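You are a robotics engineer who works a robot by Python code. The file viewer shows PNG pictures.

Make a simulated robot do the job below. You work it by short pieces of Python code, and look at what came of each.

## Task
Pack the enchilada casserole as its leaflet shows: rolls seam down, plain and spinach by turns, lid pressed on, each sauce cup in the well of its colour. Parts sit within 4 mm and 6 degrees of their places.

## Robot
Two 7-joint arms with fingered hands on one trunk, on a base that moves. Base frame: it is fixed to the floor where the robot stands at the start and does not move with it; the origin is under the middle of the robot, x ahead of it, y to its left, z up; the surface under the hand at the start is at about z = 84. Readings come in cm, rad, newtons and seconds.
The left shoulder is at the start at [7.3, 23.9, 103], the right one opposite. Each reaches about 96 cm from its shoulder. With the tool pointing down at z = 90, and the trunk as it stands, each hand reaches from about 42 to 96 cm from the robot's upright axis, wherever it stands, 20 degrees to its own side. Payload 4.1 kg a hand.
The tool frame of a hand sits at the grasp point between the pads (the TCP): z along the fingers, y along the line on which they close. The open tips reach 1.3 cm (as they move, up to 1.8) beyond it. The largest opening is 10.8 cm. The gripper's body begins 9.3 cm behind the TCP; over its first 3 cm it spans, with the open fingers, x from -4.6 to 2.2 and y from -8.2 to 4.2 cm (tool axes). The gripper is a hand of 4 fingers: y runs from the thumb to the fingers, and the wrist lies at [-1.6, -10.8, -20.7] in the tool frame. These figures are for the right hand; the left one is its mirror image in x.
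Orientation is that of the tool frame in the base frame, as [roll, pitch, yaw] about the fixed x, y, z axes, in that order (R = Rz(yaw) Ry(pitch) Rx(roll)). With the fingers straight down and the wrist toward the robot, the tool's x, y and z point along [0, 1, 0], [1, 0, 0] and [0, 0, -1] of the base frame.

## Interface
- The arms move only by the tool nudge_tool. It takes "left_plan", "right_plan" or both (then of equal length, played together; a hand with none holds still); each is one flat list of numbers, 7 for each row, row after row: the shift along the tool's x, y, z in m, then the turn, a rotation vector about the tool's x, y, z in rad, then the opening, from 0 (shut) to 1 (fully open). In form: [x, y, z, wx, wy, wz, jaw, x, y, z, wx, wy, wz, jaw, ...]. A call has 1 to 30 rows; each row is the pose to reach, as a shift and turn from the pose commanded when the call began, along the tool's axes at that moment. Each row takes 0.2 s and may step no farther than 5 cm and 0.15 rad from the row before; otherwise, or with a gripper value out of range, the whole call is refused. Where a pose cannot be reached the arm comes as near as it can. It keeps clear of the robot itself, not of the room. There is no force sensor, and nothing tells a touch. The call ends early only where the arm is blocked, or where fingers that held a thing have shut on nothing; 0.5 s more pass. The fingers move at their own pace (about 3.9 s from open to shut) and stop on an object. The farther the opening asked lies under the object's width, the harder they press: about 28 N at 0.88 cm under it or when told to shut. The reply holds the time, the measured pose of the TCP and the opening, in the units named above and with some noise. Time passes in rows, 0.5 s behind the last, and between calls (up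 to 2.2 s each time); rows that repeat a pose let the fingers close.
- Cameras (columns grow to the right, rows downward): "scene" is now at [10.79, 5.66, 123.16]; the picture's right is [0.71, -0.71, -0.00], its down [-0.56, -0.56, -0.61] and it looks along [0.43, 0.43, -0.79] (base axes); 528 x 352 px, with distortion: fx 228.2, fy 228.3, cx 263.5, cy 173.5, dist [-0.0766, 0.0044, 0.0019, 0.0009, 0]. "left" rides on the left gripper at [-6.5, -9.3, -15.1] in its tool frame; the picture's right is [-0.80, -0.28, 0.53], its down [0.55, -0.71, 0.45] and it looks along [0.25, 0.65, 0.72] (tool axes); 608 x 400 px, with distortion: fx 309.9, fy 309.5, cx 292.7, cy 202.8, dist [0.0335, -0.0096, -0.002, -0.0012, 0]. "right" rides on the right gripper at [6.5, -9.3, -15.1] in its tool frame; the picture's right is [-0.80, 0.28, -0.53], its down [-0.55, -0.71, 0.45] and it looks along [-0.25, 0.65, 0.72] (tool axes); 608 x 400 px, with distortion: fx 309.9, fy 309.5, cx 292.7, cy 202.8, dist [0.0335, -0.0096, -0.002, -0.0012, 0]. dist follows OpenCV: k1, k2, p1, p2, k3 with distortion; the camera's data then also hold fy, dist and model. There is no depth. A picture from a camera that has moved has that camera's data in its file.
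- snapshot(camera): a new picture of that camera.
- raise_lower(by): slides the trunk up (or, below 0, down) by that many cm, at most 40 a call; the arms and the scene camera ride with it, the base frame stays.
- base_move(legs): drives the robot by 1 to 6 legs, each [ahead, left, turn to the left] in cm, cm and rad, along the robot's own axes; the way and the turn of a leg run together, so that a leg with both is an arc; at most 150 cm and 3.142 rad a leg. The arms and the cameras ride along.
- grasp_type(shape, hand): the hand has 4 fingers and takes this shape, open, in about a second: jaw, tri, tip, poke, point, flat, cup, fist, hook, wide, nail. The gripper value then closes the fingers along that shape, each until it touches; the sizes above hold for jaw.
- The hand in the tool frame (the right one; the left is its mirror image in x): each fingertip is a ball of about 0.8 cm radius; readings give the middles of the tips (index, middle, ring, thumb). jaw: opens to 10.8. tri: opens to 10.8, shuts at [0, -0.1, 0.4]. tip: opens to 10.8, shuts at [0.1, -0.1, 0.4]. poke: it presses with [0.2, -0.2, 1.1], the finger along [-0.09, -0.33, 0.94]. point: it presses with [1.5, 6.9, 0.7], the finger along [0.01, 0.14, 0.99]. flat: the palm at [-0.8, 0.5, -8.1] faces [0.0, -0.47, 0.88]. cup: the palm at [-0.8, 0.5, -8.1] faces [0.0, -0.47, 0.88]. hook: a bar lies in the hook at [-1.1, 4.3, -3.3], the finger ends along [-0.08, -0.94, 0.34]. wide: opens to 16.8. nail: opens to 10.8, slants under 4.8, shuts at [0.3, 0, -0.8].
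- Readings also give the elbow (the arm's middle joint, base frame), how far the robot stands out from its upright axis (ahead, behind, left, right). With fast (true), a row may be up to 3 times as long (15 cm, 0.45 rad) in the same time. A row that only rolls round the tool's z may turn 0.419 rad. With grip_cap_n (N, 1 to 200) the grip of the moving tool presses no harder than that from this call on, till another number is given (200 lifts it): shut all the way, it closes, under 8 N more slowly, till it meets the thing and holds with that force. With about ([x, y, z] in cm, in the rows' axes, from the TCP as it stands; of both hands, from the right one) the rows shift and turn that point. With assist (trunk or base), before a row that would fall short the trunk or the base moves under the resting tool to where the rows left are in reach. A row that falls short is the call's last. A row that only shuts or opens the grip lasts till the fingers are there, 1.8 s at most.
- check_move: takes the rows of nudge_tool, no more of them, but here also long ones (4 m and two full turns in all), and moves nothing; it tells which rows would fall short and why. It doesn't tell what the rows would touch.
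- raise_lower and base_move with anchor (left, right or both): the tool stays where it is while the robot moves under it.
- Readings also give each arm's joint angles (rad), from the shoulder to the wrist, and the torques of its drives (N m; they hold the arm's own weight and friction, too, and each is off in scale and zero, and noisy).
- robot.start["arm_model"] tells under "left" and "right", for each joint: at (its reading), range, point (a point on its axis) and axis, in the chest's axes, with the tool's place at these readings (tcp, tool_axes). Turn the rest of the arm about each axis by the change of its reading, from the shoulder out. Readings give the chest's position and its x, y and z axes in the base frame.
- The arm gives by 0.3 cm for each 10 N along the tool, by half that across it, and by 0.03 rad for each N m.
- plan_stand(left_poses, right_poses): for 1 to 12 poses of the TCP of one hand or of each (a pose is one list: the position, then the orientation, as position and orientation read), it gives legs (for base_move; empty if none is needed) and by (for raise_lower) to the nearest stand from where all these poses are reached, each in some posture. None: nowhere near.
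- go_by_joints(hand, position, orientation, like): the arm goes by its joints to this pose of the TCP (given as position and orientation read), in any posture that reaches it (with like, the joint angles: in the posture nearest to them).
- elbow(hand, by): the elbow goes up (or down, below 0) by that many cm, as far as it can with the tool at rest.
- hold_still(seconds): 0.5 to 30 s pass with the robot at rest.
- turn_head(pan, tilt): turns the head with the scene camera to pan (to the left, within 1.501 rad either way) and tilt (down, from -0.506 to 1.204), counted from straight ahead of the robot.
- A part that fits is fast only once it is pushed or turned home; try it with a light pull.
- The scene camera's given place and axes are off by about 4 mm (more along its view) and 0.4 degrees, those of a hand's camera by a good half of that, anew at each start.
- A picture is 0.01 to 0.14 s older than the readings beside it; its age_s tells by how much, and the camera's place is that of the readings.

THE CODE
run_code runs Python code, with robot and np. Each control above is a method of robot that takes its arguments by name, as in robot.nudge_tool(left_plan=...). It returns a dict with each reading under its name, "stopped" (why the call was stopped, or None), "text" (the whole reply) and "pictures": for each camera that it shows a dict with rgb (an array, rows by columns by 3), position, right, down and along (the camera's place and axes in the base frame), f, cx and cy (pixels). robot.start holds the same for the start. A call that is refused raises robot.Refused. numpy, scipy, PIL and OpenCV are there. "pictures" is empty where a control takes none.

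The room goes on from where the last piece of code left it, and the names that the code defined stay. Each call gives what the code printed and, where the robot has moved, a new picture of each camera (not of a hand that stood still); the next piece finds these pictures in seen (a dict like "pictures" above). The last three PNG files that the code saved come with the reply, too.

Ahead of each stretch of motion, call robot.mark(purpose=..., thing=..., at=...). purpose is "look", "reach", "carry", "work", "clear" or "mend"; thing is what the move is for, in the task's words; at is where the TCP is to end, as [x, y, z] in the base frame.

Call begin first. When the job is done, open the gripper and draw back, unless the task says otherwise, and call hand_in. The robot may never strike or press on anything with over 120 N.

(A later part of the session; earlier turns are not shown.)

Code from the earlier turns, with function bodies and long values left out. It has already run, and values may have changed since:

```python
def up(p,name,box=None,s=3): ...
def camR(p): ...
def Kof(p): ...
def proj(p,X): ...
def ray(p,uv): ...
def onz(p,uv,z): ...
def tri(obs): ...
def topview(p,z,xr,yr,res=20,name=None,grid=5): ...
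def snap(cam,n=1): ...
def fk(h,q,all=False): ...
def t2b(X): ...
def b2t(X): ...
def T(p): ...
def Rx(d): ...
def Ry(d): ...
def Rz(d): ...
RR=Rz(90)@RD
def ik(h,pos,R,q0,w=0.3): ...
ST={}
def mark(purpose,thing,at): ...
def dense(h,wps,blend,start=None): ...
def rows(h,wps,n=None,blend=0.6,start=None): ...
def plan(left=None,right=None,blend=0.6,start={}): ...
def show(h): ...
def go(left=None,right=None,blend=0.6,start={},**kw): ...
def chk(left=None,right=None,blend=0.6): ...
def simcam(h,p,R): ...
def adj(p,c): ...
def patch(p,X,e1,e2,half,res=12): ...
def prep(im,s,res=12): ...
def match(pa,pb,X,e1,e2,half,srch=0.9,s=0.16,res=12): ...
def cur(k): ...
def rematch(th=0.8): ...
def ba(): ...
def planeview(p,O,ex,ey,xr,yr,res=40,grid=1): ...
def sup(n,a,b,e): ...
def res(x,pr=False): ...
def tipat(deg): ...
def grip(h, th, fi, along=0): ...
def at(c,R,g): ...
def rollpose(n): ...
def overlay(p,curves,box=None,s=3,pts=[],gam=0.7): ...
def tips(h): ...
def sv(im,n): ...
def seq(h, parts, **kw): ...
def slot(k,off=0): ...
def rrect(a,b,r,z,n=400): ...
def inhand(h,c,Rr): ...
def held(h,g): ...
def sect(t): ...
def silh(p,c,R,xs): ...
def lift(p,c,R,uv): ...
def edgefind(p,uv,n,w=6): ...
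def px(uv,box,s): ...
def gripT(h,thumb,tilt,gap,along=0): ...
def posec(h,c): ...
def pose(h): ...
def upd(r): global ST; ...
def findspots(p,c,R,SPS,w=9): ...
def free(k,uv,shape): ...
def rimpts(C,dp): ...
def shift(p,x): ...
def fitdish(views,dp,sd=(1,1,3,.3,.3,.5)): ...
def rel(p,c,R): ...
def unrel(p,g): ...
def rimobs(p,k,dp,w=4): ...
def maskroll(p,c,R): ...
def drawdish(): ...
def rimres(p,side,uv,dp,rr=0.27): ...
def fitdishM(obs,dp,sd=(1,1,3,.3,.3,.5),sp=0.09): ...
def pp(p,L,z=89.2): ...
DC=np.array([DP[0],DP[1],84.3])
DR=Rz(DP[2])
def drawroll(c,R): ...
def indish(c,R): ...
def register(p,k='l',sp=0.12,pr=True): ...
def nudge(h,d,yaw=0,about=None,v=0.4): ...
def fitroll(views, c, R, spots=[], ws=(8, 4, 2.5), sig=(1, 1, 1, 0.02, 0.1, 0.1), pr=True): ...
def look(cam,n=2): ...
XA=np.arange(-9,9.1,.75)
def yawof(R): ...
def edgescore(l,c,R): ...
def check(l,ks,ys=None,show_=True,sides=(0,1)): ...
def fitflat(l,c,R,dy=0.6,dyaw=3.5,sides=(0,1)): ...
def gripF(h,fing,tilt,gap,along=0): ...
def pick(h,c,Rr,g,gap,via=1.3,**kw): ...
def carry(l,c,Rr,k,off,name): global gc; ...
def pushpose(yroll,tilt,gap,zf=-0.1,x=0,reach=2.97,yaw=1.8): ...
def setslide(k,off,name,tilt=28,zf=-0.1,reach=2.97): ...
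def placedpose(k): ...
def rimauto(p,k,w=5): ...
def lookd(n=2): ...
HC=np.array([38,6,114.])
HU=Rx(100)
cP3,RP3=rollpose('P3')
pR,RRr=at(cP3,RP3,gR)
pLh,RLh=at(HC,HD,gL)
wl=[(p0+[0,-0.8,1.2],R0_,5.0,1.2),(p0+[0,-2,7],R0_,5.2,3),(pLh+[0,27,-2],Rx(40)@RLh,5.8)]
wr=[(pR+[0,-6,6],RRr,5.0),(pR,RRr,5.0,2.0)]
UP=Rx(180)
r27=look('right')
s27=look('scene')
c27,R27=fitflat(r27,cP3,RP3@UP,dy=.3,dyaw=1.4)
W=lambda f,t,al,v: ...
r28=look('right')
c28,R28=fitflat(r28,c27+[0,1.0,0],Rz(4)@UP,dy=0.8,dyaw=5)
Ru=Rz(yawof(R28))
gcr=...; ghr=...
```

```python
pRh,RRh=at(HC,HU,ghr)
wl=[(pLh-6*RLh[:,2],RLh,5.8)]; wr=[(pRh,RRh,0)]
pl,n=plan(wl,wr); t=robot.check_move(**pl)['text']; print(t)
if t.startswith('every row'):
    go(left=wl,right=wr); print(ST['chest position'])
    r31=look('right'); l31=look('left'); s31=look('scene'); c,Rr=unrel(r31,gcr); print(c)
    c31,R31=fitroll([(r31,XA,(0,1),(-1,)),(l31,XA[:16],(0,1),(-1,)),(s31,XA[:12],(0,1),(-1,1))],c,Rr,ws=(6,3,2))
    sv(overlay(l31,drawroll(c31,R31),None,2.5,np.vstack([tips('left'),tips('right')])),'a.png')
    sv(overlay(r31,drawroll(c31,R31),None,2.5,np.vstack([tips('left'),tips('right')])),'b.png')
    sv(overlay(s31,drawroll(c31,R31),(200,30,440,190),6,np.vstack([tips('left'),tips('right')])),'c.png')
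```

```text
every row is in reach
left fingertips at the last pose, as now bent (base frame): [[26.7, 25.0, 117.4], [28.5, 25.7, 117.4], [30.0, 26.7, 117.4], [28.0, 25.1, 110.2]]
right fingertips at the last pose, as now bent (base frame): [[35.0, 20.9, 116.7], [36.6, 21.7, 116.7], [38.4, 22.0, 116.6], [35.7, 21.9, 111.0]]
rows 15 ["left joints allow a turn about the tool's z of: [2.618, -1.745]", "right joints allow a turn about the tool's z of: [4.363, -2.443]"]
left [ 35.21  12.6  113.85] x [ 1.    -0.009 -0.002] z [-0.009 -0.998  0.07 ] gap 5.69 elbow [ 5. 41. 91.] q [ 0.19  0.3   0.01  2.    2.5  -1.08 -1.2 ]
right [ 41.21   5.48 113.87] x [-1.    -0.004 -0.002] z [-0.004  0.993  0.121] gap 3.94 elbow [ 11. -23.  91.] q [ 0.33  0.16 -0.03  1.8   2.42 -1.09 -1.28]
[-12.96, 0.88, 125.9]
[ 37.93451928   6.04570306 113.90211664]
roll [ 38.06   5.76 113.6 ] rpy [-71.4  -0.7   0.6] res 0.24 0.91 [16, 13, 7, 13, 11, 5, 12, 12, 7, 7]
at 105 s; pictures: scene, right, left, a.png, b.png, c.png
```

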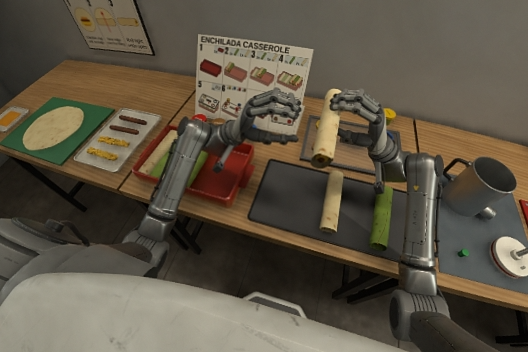

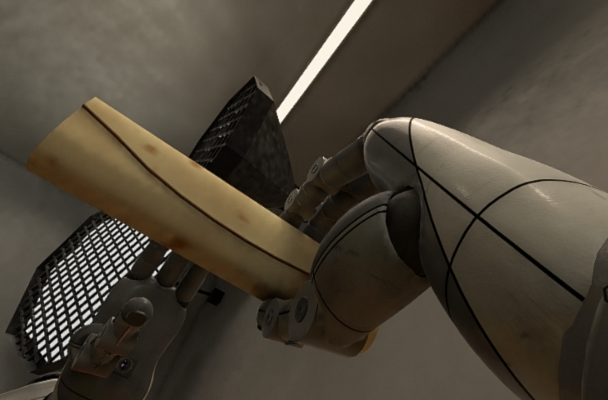

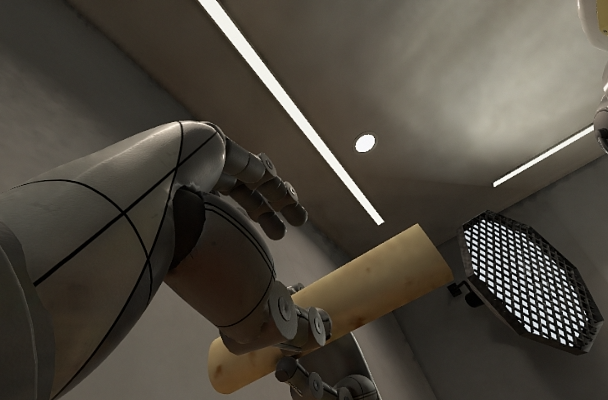

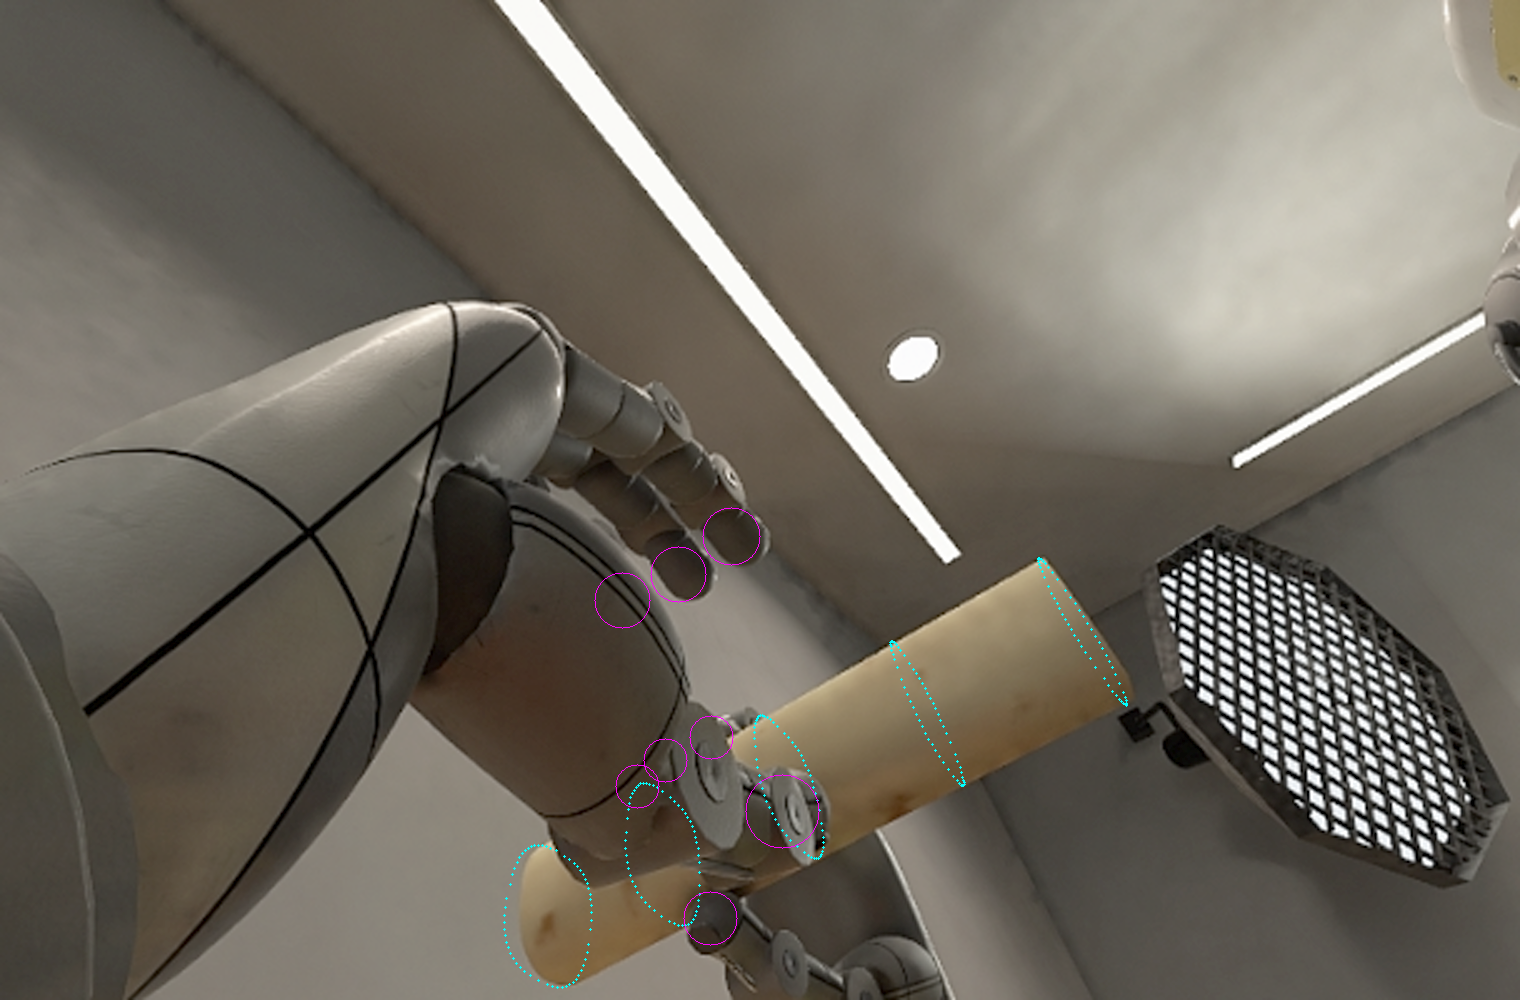

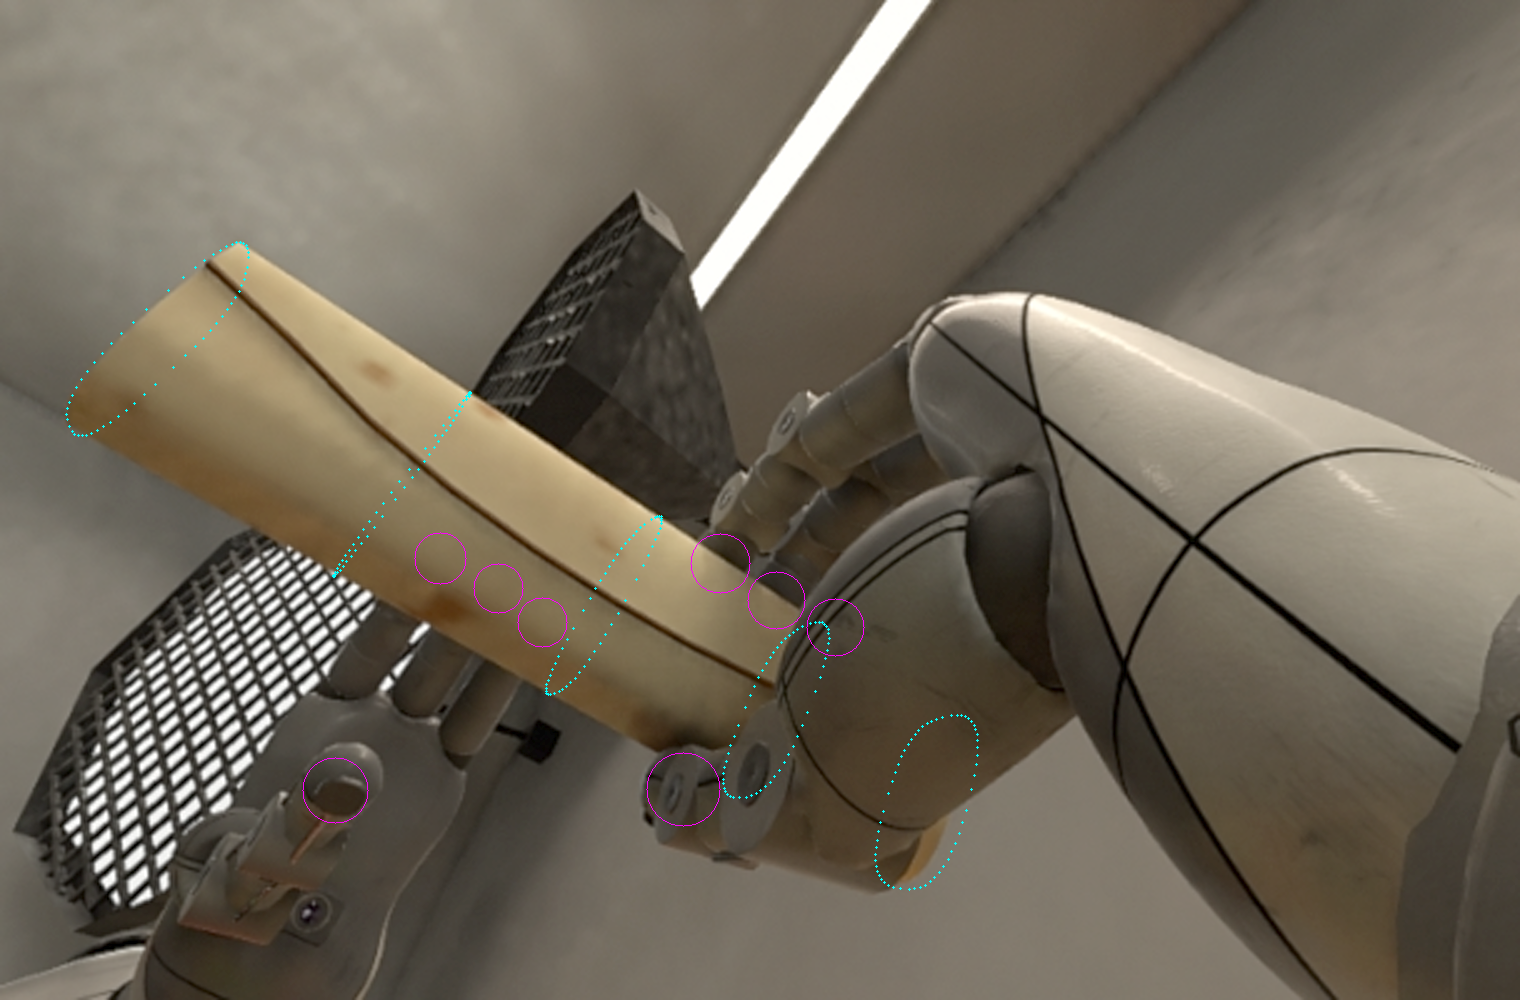

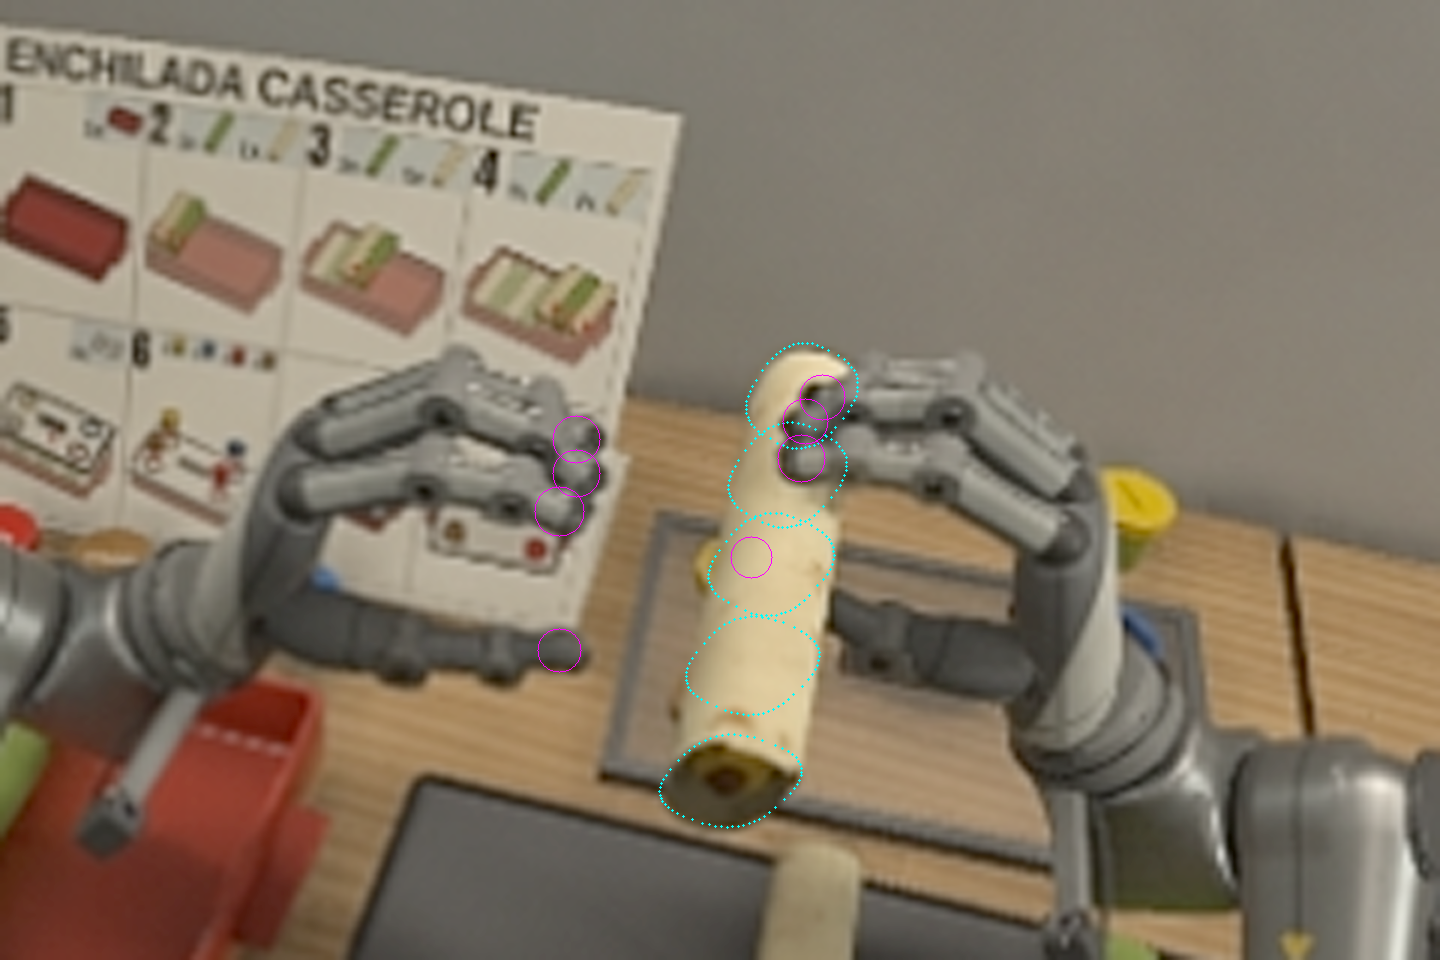

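```python
def gripC(h,zc,tilt,along=0,yc=0):
    sg=1 if h=='left' else -1; a=np.radians(tilt); y=np.array([0,-sg*np.cos(a),-np.sin(a)]); x=np.array([sg,0,0.]); z=np.cross(x,y)
    return np.array([along-0.35,yc,zc])-0.35*z,np.c_[x,y,z]
c31,R31=fitroll([(r31,XA,(0,1),(-1,)),(l31,XA,(0,1),(-1,1))],c,Rr,ws=(6,3,2),sig=(.3,.3,.3,.0005,.02,.02))
pg,Rg=at(c31,R31,gripC('left',0.33,-12,-2.2,0.1)); print(pg,pose('left')[0])
wl=[(pg-3.5*Rg[:,2],Rg,5.8,1.5),(pg,Rg,5.6,1.3)]
pl,n=plan(wl); t=robot.check_move(**pl)['text']; print(t)
if t.startswith('every row'):
    mark('reach','turned plain roll',pg)
    seq('left',[wl]); l32=look('left'); s32=look('scene')
    print(np.round((tips('left')-c31)@R31,2)); print(np.round((tips('right')-c31)@R31,2))
    sv(overlay(l32,drawroll(c31,R31),None,2.5,np.vstack([tips('left'),tips('right')])),'a.png')
    sv(overlay(s32,drawroll(c31,R31),(260,60,400,180),8,np.vstack([tips('left'),tips('right')])),'c.png')
```

```text
roll [ 37.93   5.86 113.75] rpy [-80.1   0.7  -1.8] res 0.3 0.79 [16, 14, 7, 1, 9, 7, 7]
[ 35.40082336   6.63385753 113.72105231] [ 35.33771888  12.8035445  113.50034927]
every row is in reach
left fingertips at the last pose, as now bent (base frame): [[29.2, 19.2, 117.6], [31.0, 19.9, 117.6], [32.6, 20.9, 117.7], [30.4, 19.5, 110.4]]
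rows 6 []
left [ 35.36   6.48 114.  ] x [ 1.    -0.026 -0.007] z [-0.026 -0.999  0.04 ] gap 5.64 elbow [ 7. 39. 90.] q [ 0.24  0.26 -0.11  2.02  2.39 -0.98 -1.2 ]
[[-3.57 -3.37  1.  ]
 [-1.55 -3.58  1.02]
 [ 0.18 -3.52  1.42]
 [-2.19  3.6  -0.36]]
[[ 2.38 -2.9   0.18]
 [ 4.28 -2.99  0.37]
 [ 5.97 -3.01 -0.01]
 [ 3.52  2.75 -0.06]]
at 107 s; pictures: scene, left, a.png, c.png
```

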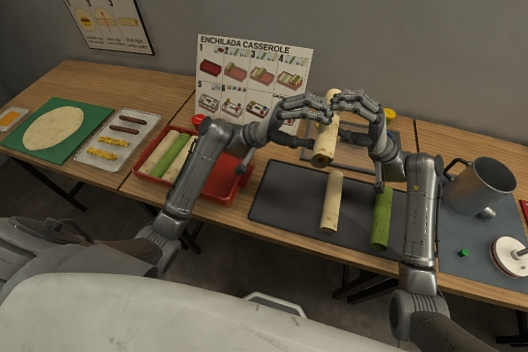

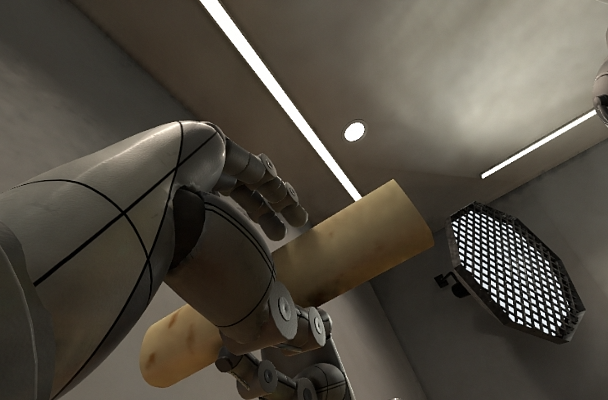

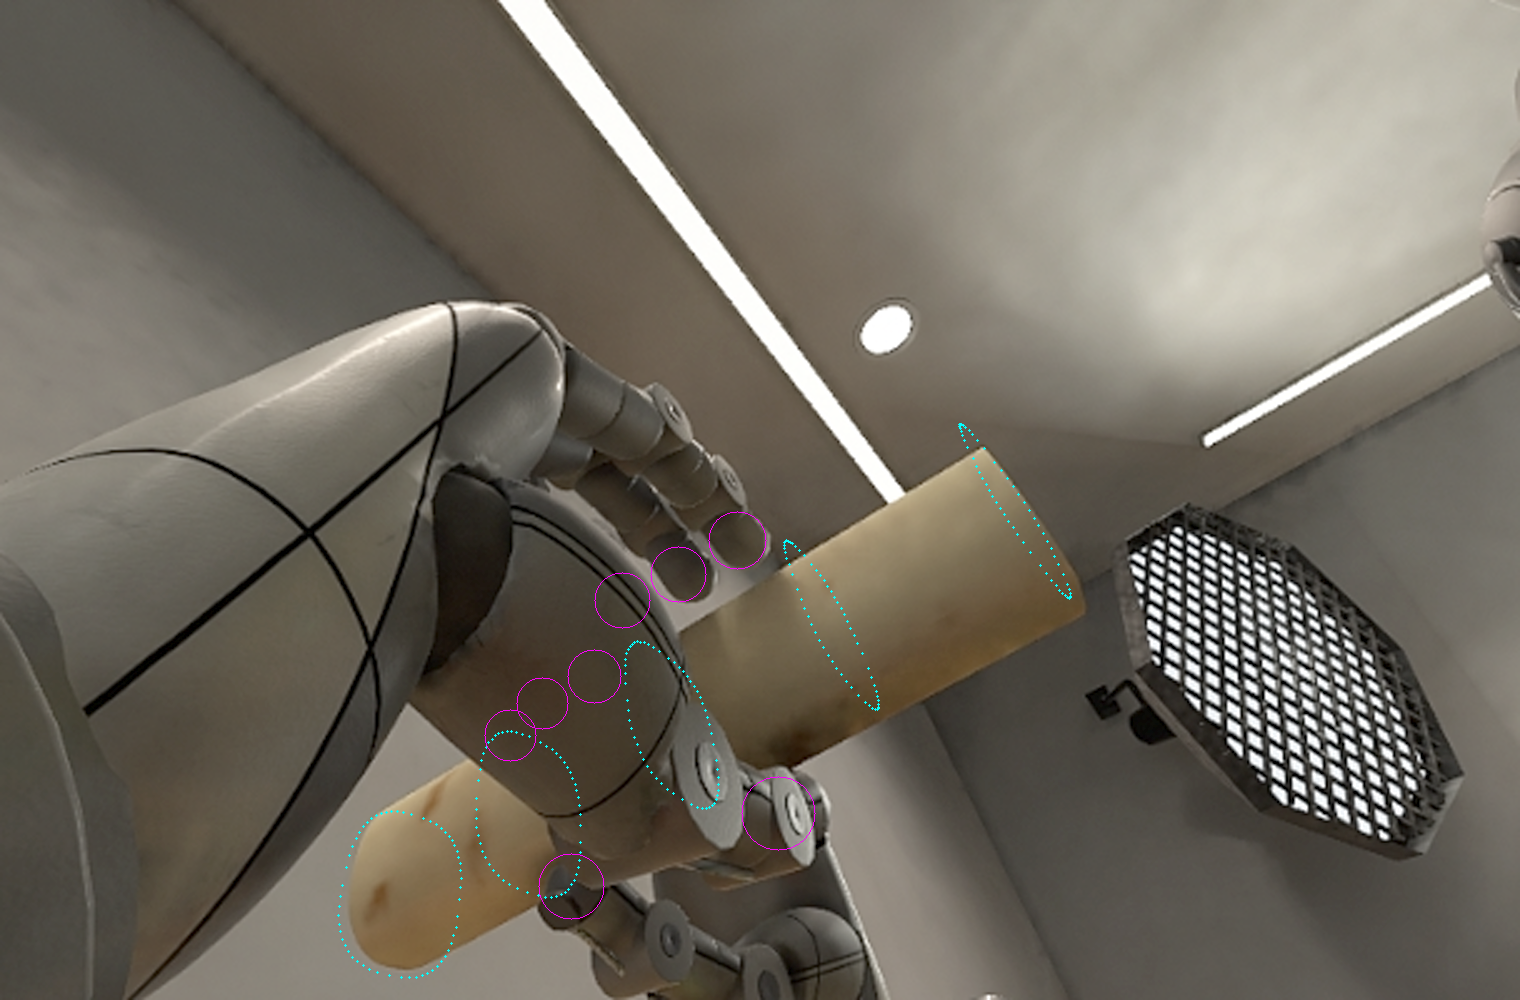

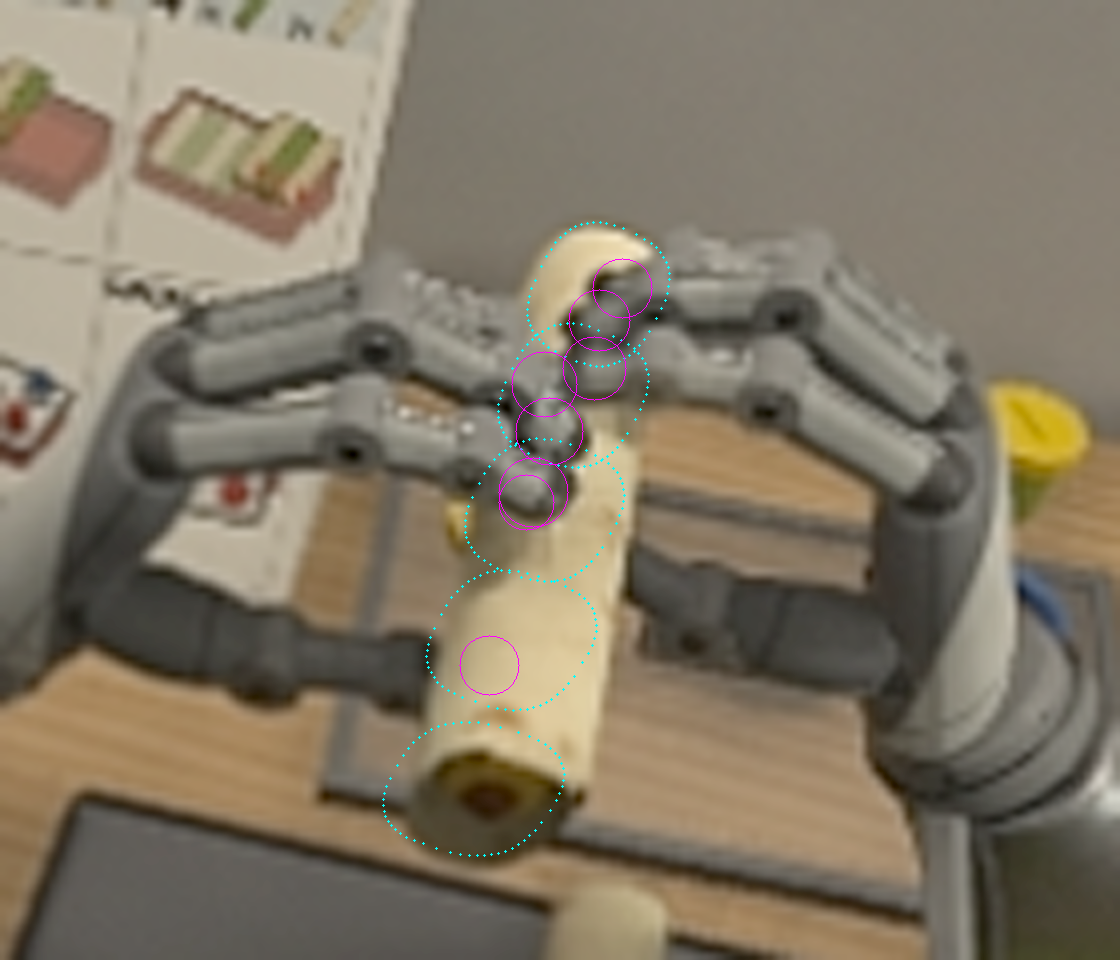

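```python
r32=look('right'); l32=look('left'); s32=look('scene')
c0_=np.array([37.9,5.75,113.75]); R0_=Rz(0.8)@Rx(-80)
SG=(.3,.3,.3,.0005,.02,.02)
cA,RA_=fitroll([(s32,XA[:8],(0,1),(-1,1)),(r32,XA,(0,1),(-1,))],c0_,R0_,ws=(4,3,2),sig=SG)
cB,RB_=fitroll([(l32,XA,(0,1),(-1,1))],cA,RA_,ws=(9,5,3),sig=(.5,.5,.5,.0005,.003,.003))
for c_,R_ in ((cA,RA_),(cB,RB_)): print(np.round((tips('left')-c_)@R_,2).tolist()); print(np.round((tips('right')-c_)@R_,2).tolist())
sv(overlay(l32,drawroll(cB,RB_),None,2.5),'a.png')
sv(overlay(s32,drawroll(cB,RB_),(260,60,400,180),8),'c.png')
```

```text
roll [ 37.5    5.76 113.64] rpy [-80.   -0.4   0.4] res 0.26 0.85 [8, 8, 7, 7, 16, 14, 0]
roll [ 37.87   5.26 113.85] rpy [-80.   -0.2   0.6] res 0.43 1.25 [10, 14, 7, 7]
[[-3.05, -3.5, 1.26], [-1.03, -3.69, 1.2], [0.71, -3.6, 1.53], [-1.81, 3.49, -0.16]]
[[2.92, -2.81, 0.28], [4.83, -2.88, 0.39], [6.5, -2.88, -0.06], [3.98, 2.86, -0.02]]
[[-3.43, -3.19, 1.73], [-1.41, -3.39, 1.66], [0.33, -3.31, 1.98], [-2.16, 3.79, 0.31]]
[[2.54, -2.53, 0.73], [4.45, -2.6, 0.83], [6.12, -2.61, 0.37], [3.63, 3.13, 0.42]]
at 107 s; pictures: a.png, c.png
```

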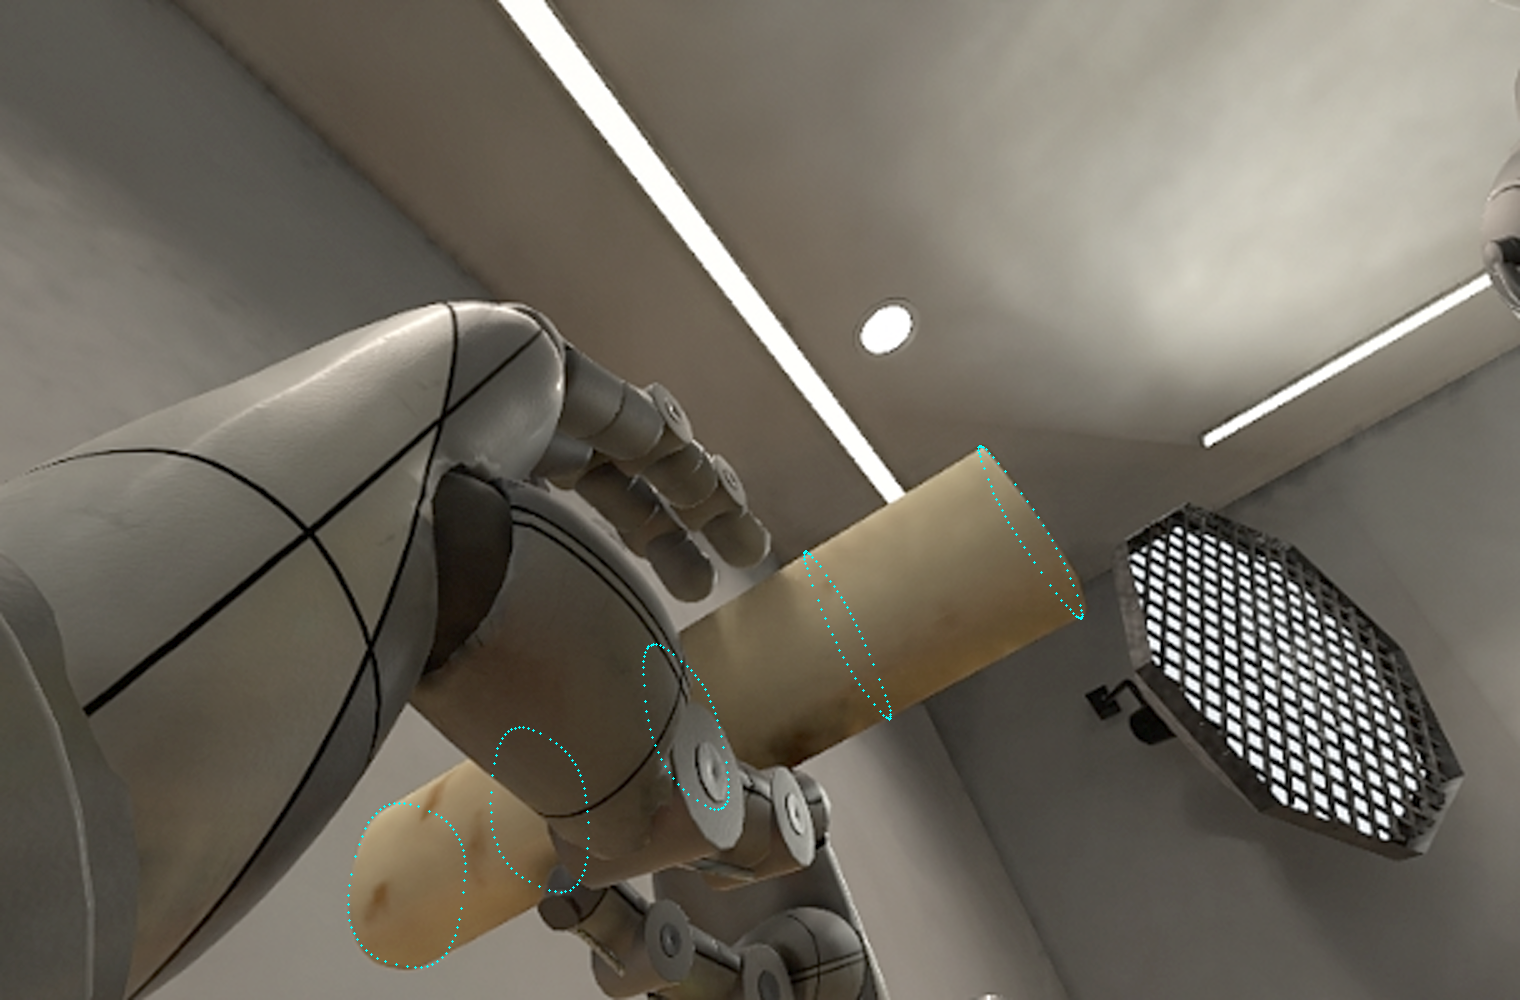

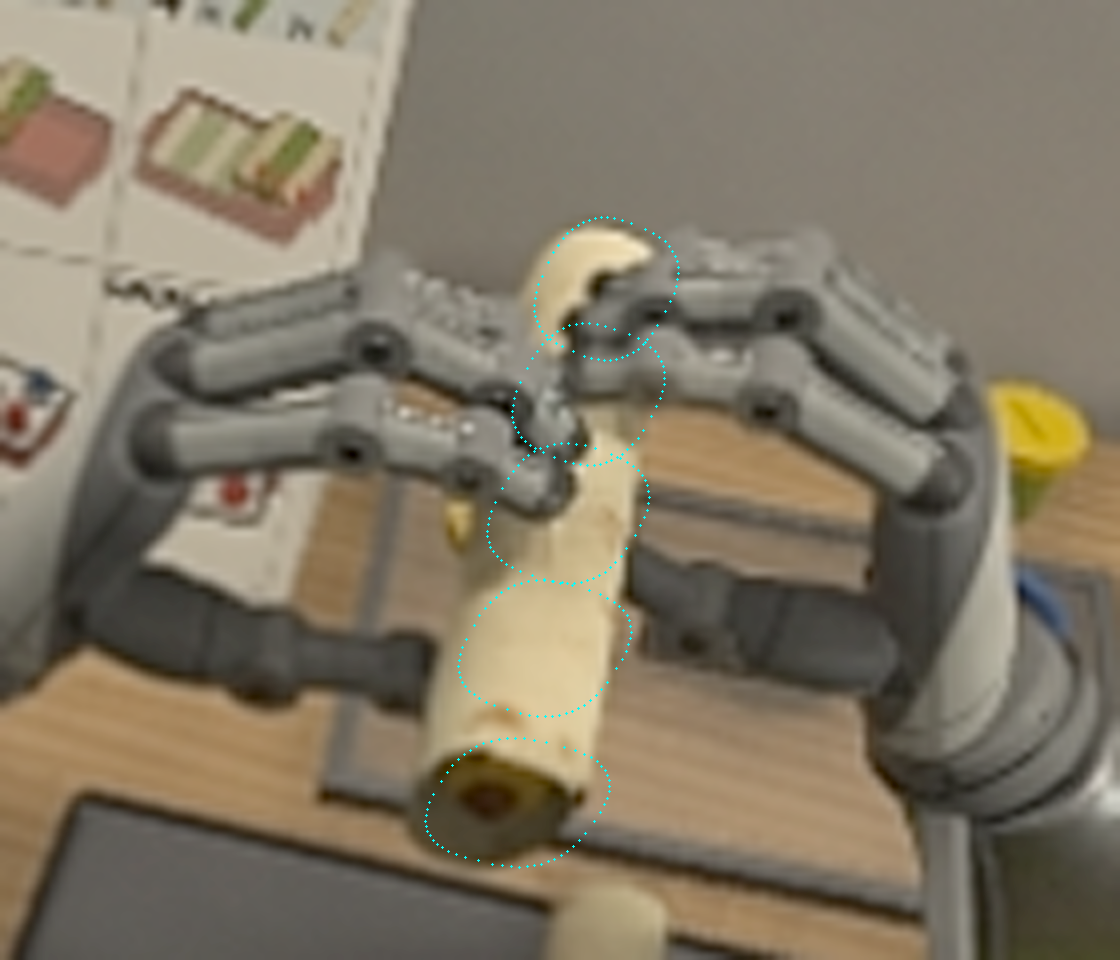

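```python
pg,Rg=at(cB,RB_,gripC('left',0.4,-12,-2.2,0.1)); print(pg-pose('left')[0])
seq('left',[[(pg,Rg,5.4,0.6)],0],blend=0.3,grip_cap_n=18)
l33=look('left'); r33=look('right'); s33=look('scene'); print(ST['left_fingertips'],ST['right_fingertips'])
c33,R33=fitroll([(l33,XA,(0,1),(-1,1))],cB,RB_,ws=(6,3),sig=(.5,.5,.5,.0005,.003,.003))
print(np.round((tips('left')-c33)@R33,2).tolist())
sv(overlay(l33,drawroll(c33,R33),None,2.5),'a.png'); sv(overlay(r33,[],None,2.5,tips('left')),'b.png')
sv(overlay(s33,[],(260,60,400,180),8),'c.png')
```

```text
[-0.05486644 -0.66466293  0.0081472 ]
rows 3 []
left [ 35.32   5.75 114.  ] x [ 1.     0.012 -0.001] z [ 0.012 -0.999  0.037] gap 4.01 elbow [ 7. 38. 90.] q [ 0.22  0.24 -0.12  2.04  2.36 -0.95 -1.21]
[[-0.83, 2.49, 0.42], [0.83, 2.55, 0.45], [2.79, 2.7, -0.03], [0.33, -3.26, 0.31]] [[0.78, 2.6, 0.41], [-1.03, 2.8, 0.45], [-2.78, 2.74, -0.02], [-0.22, -2.95, 0.35]]
roll [ 37.96   5.25 113.88] rpy [-80.    0.9   0.7] res 0.2 1.55 [9, 15, 7, 7]
[[-3.42, -2.2, 0.82], [-1.76, -2.28, 0.8], [0.2, -2.35, 1.3], [-2.19, 3.44, -0.27]]
at 109 s; pictures: scene, left, a.png, b.png, c.png
```

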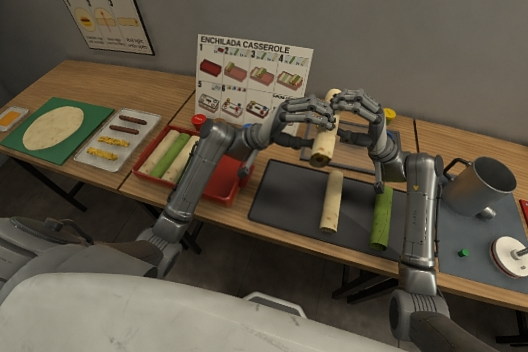

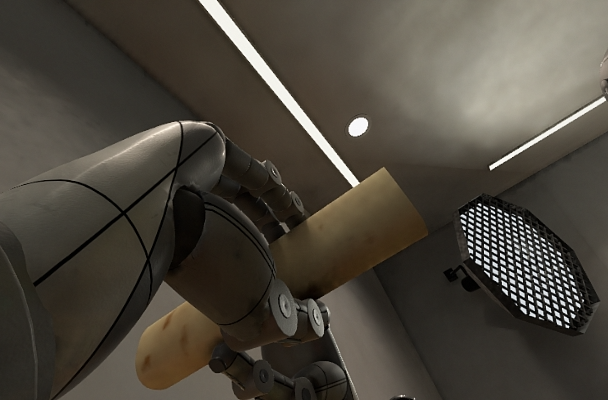

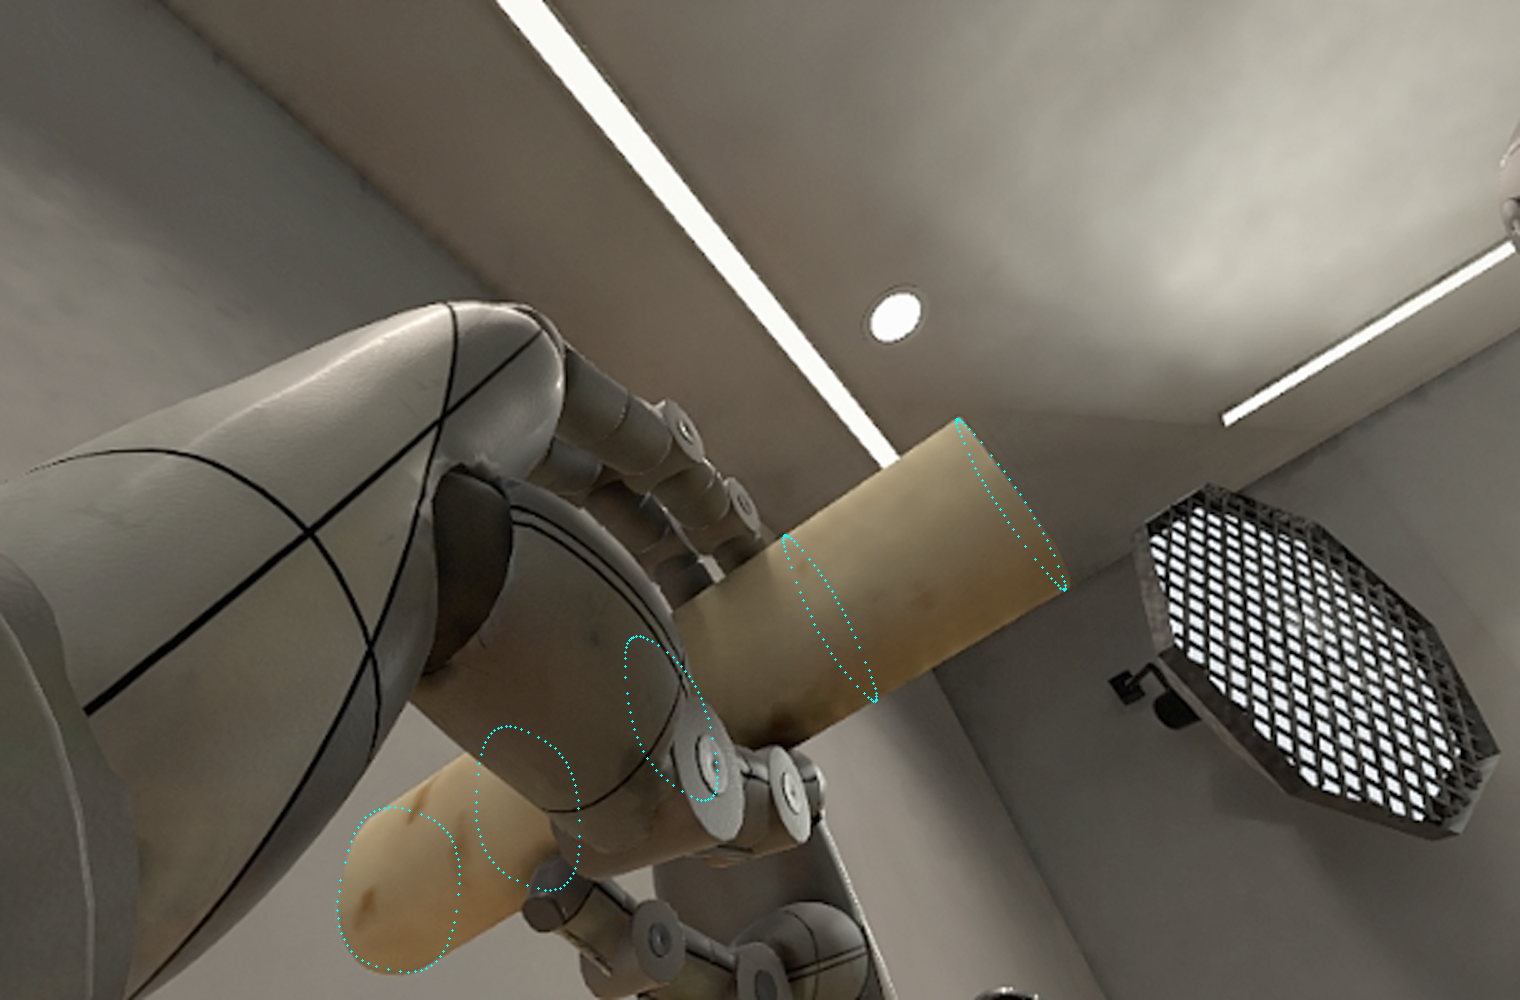

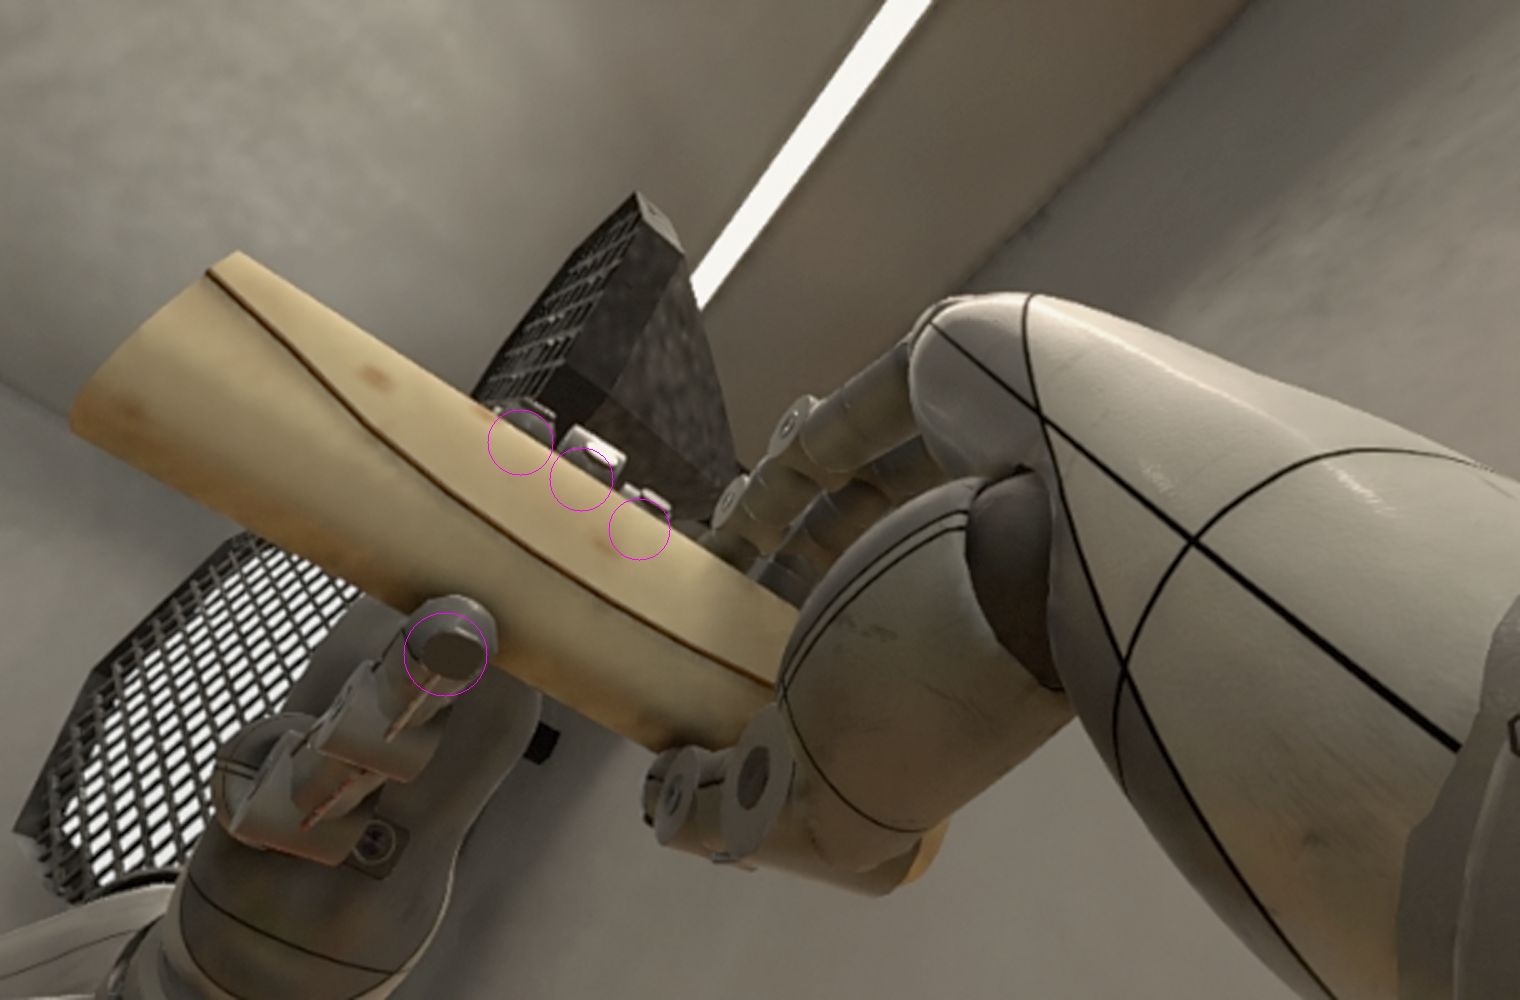

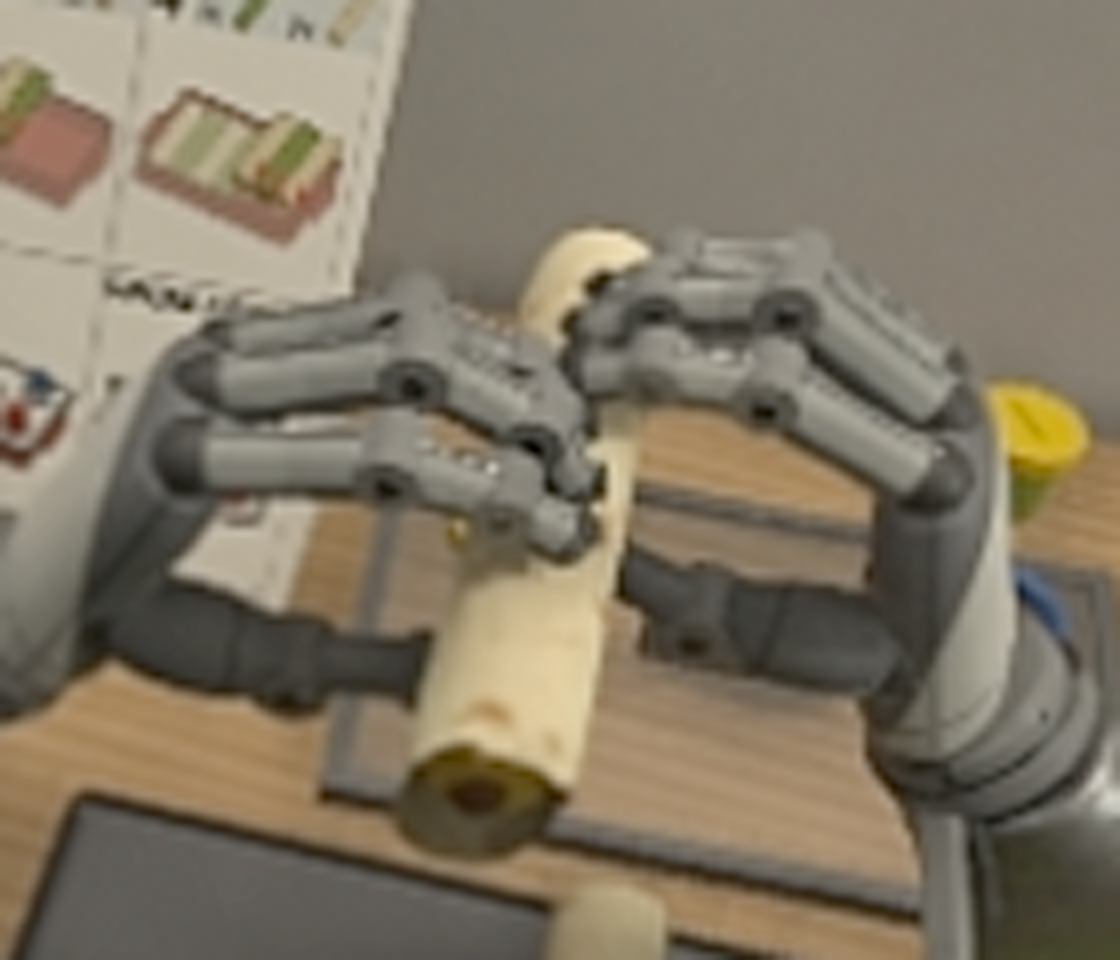

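```python
def centre_by_tips(l,c,Rr,h='left'):
    t=(tips(h)-c)@Rr; e=(t[:3,1].mean()+t[3,1])/2; d=Rr.T@(c-l['position']); d[0]=0
    return c+Rr@(d*e/d[1])
cH=centre_by_tips(l33,c33,R33); print(np.round((tips('left')-cH)@R33,2).tolist())
gh=inhand('left',cH,R33); gc=rel(l33,cH,R33)
p0,R0_=pose('right'); mark('clear','turned plain roll',p0-4*R0_[:,2])
seq('right',[5.4,[(p0-4*R0_[:,2],R0_,5.4,2)]],blend=0.4)
l34=look('left'); print(ST['left_fingertips'],ST['left_finger_gap'])
sv(np.vstack([overlay(l33,[],(100,130,480,400),2.5),overlay(l34,[],(100,130,480,400),2.5)]),'a.png')
look('right')
p,R=at(slot(7,3.6),DR,gh)
wl=[(p+[0,-3,13],R,0),(p+[0,0,6.5],R,0,2.5)]; wr=[((40,-22,104),RR,5.0)]
chk(wl,wr)
```

```text
[[-3.42, -2.78, 0.21], [-1.76, -2.86, 0.19], [0.2, -2.93, 0.69], [-2.19, 2.86, -0.88]]
rows 4 []
right [ 41.34   1.66 113.41] x [-1.    -0.004  0.001] z [-0.004  0.993  0.121] gap 5.4 elbow [ 10. -25.  91.] q [ 0.31  0.2   0.03  1.79  2.46 -1.15 -1.25]
[[-0.83, 2.49, 0.42], [0.97, 2.51, 0.42], [2.8, 2.55, -0.01], [0.33, -3.26, 0.31]] 3.87
15 every row is in reach
left fingertips at the last pose, as now bent (base frame): [[19.7, 41.1, 93.1], [21.5, 41.8, 93.1], [23.2, 42.5, 93.6], [18.8, 46.8, 92.0]]
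right fingertips at the last pose, as now bent (base frame): [[43.4, -1.9, 103.5], [45.1, -1.2, 103.5], [46.7, -0.4, 103.9], [47.2, -7.9, 103.6]]
at 111 s; pictures: scene, right, a.png
```

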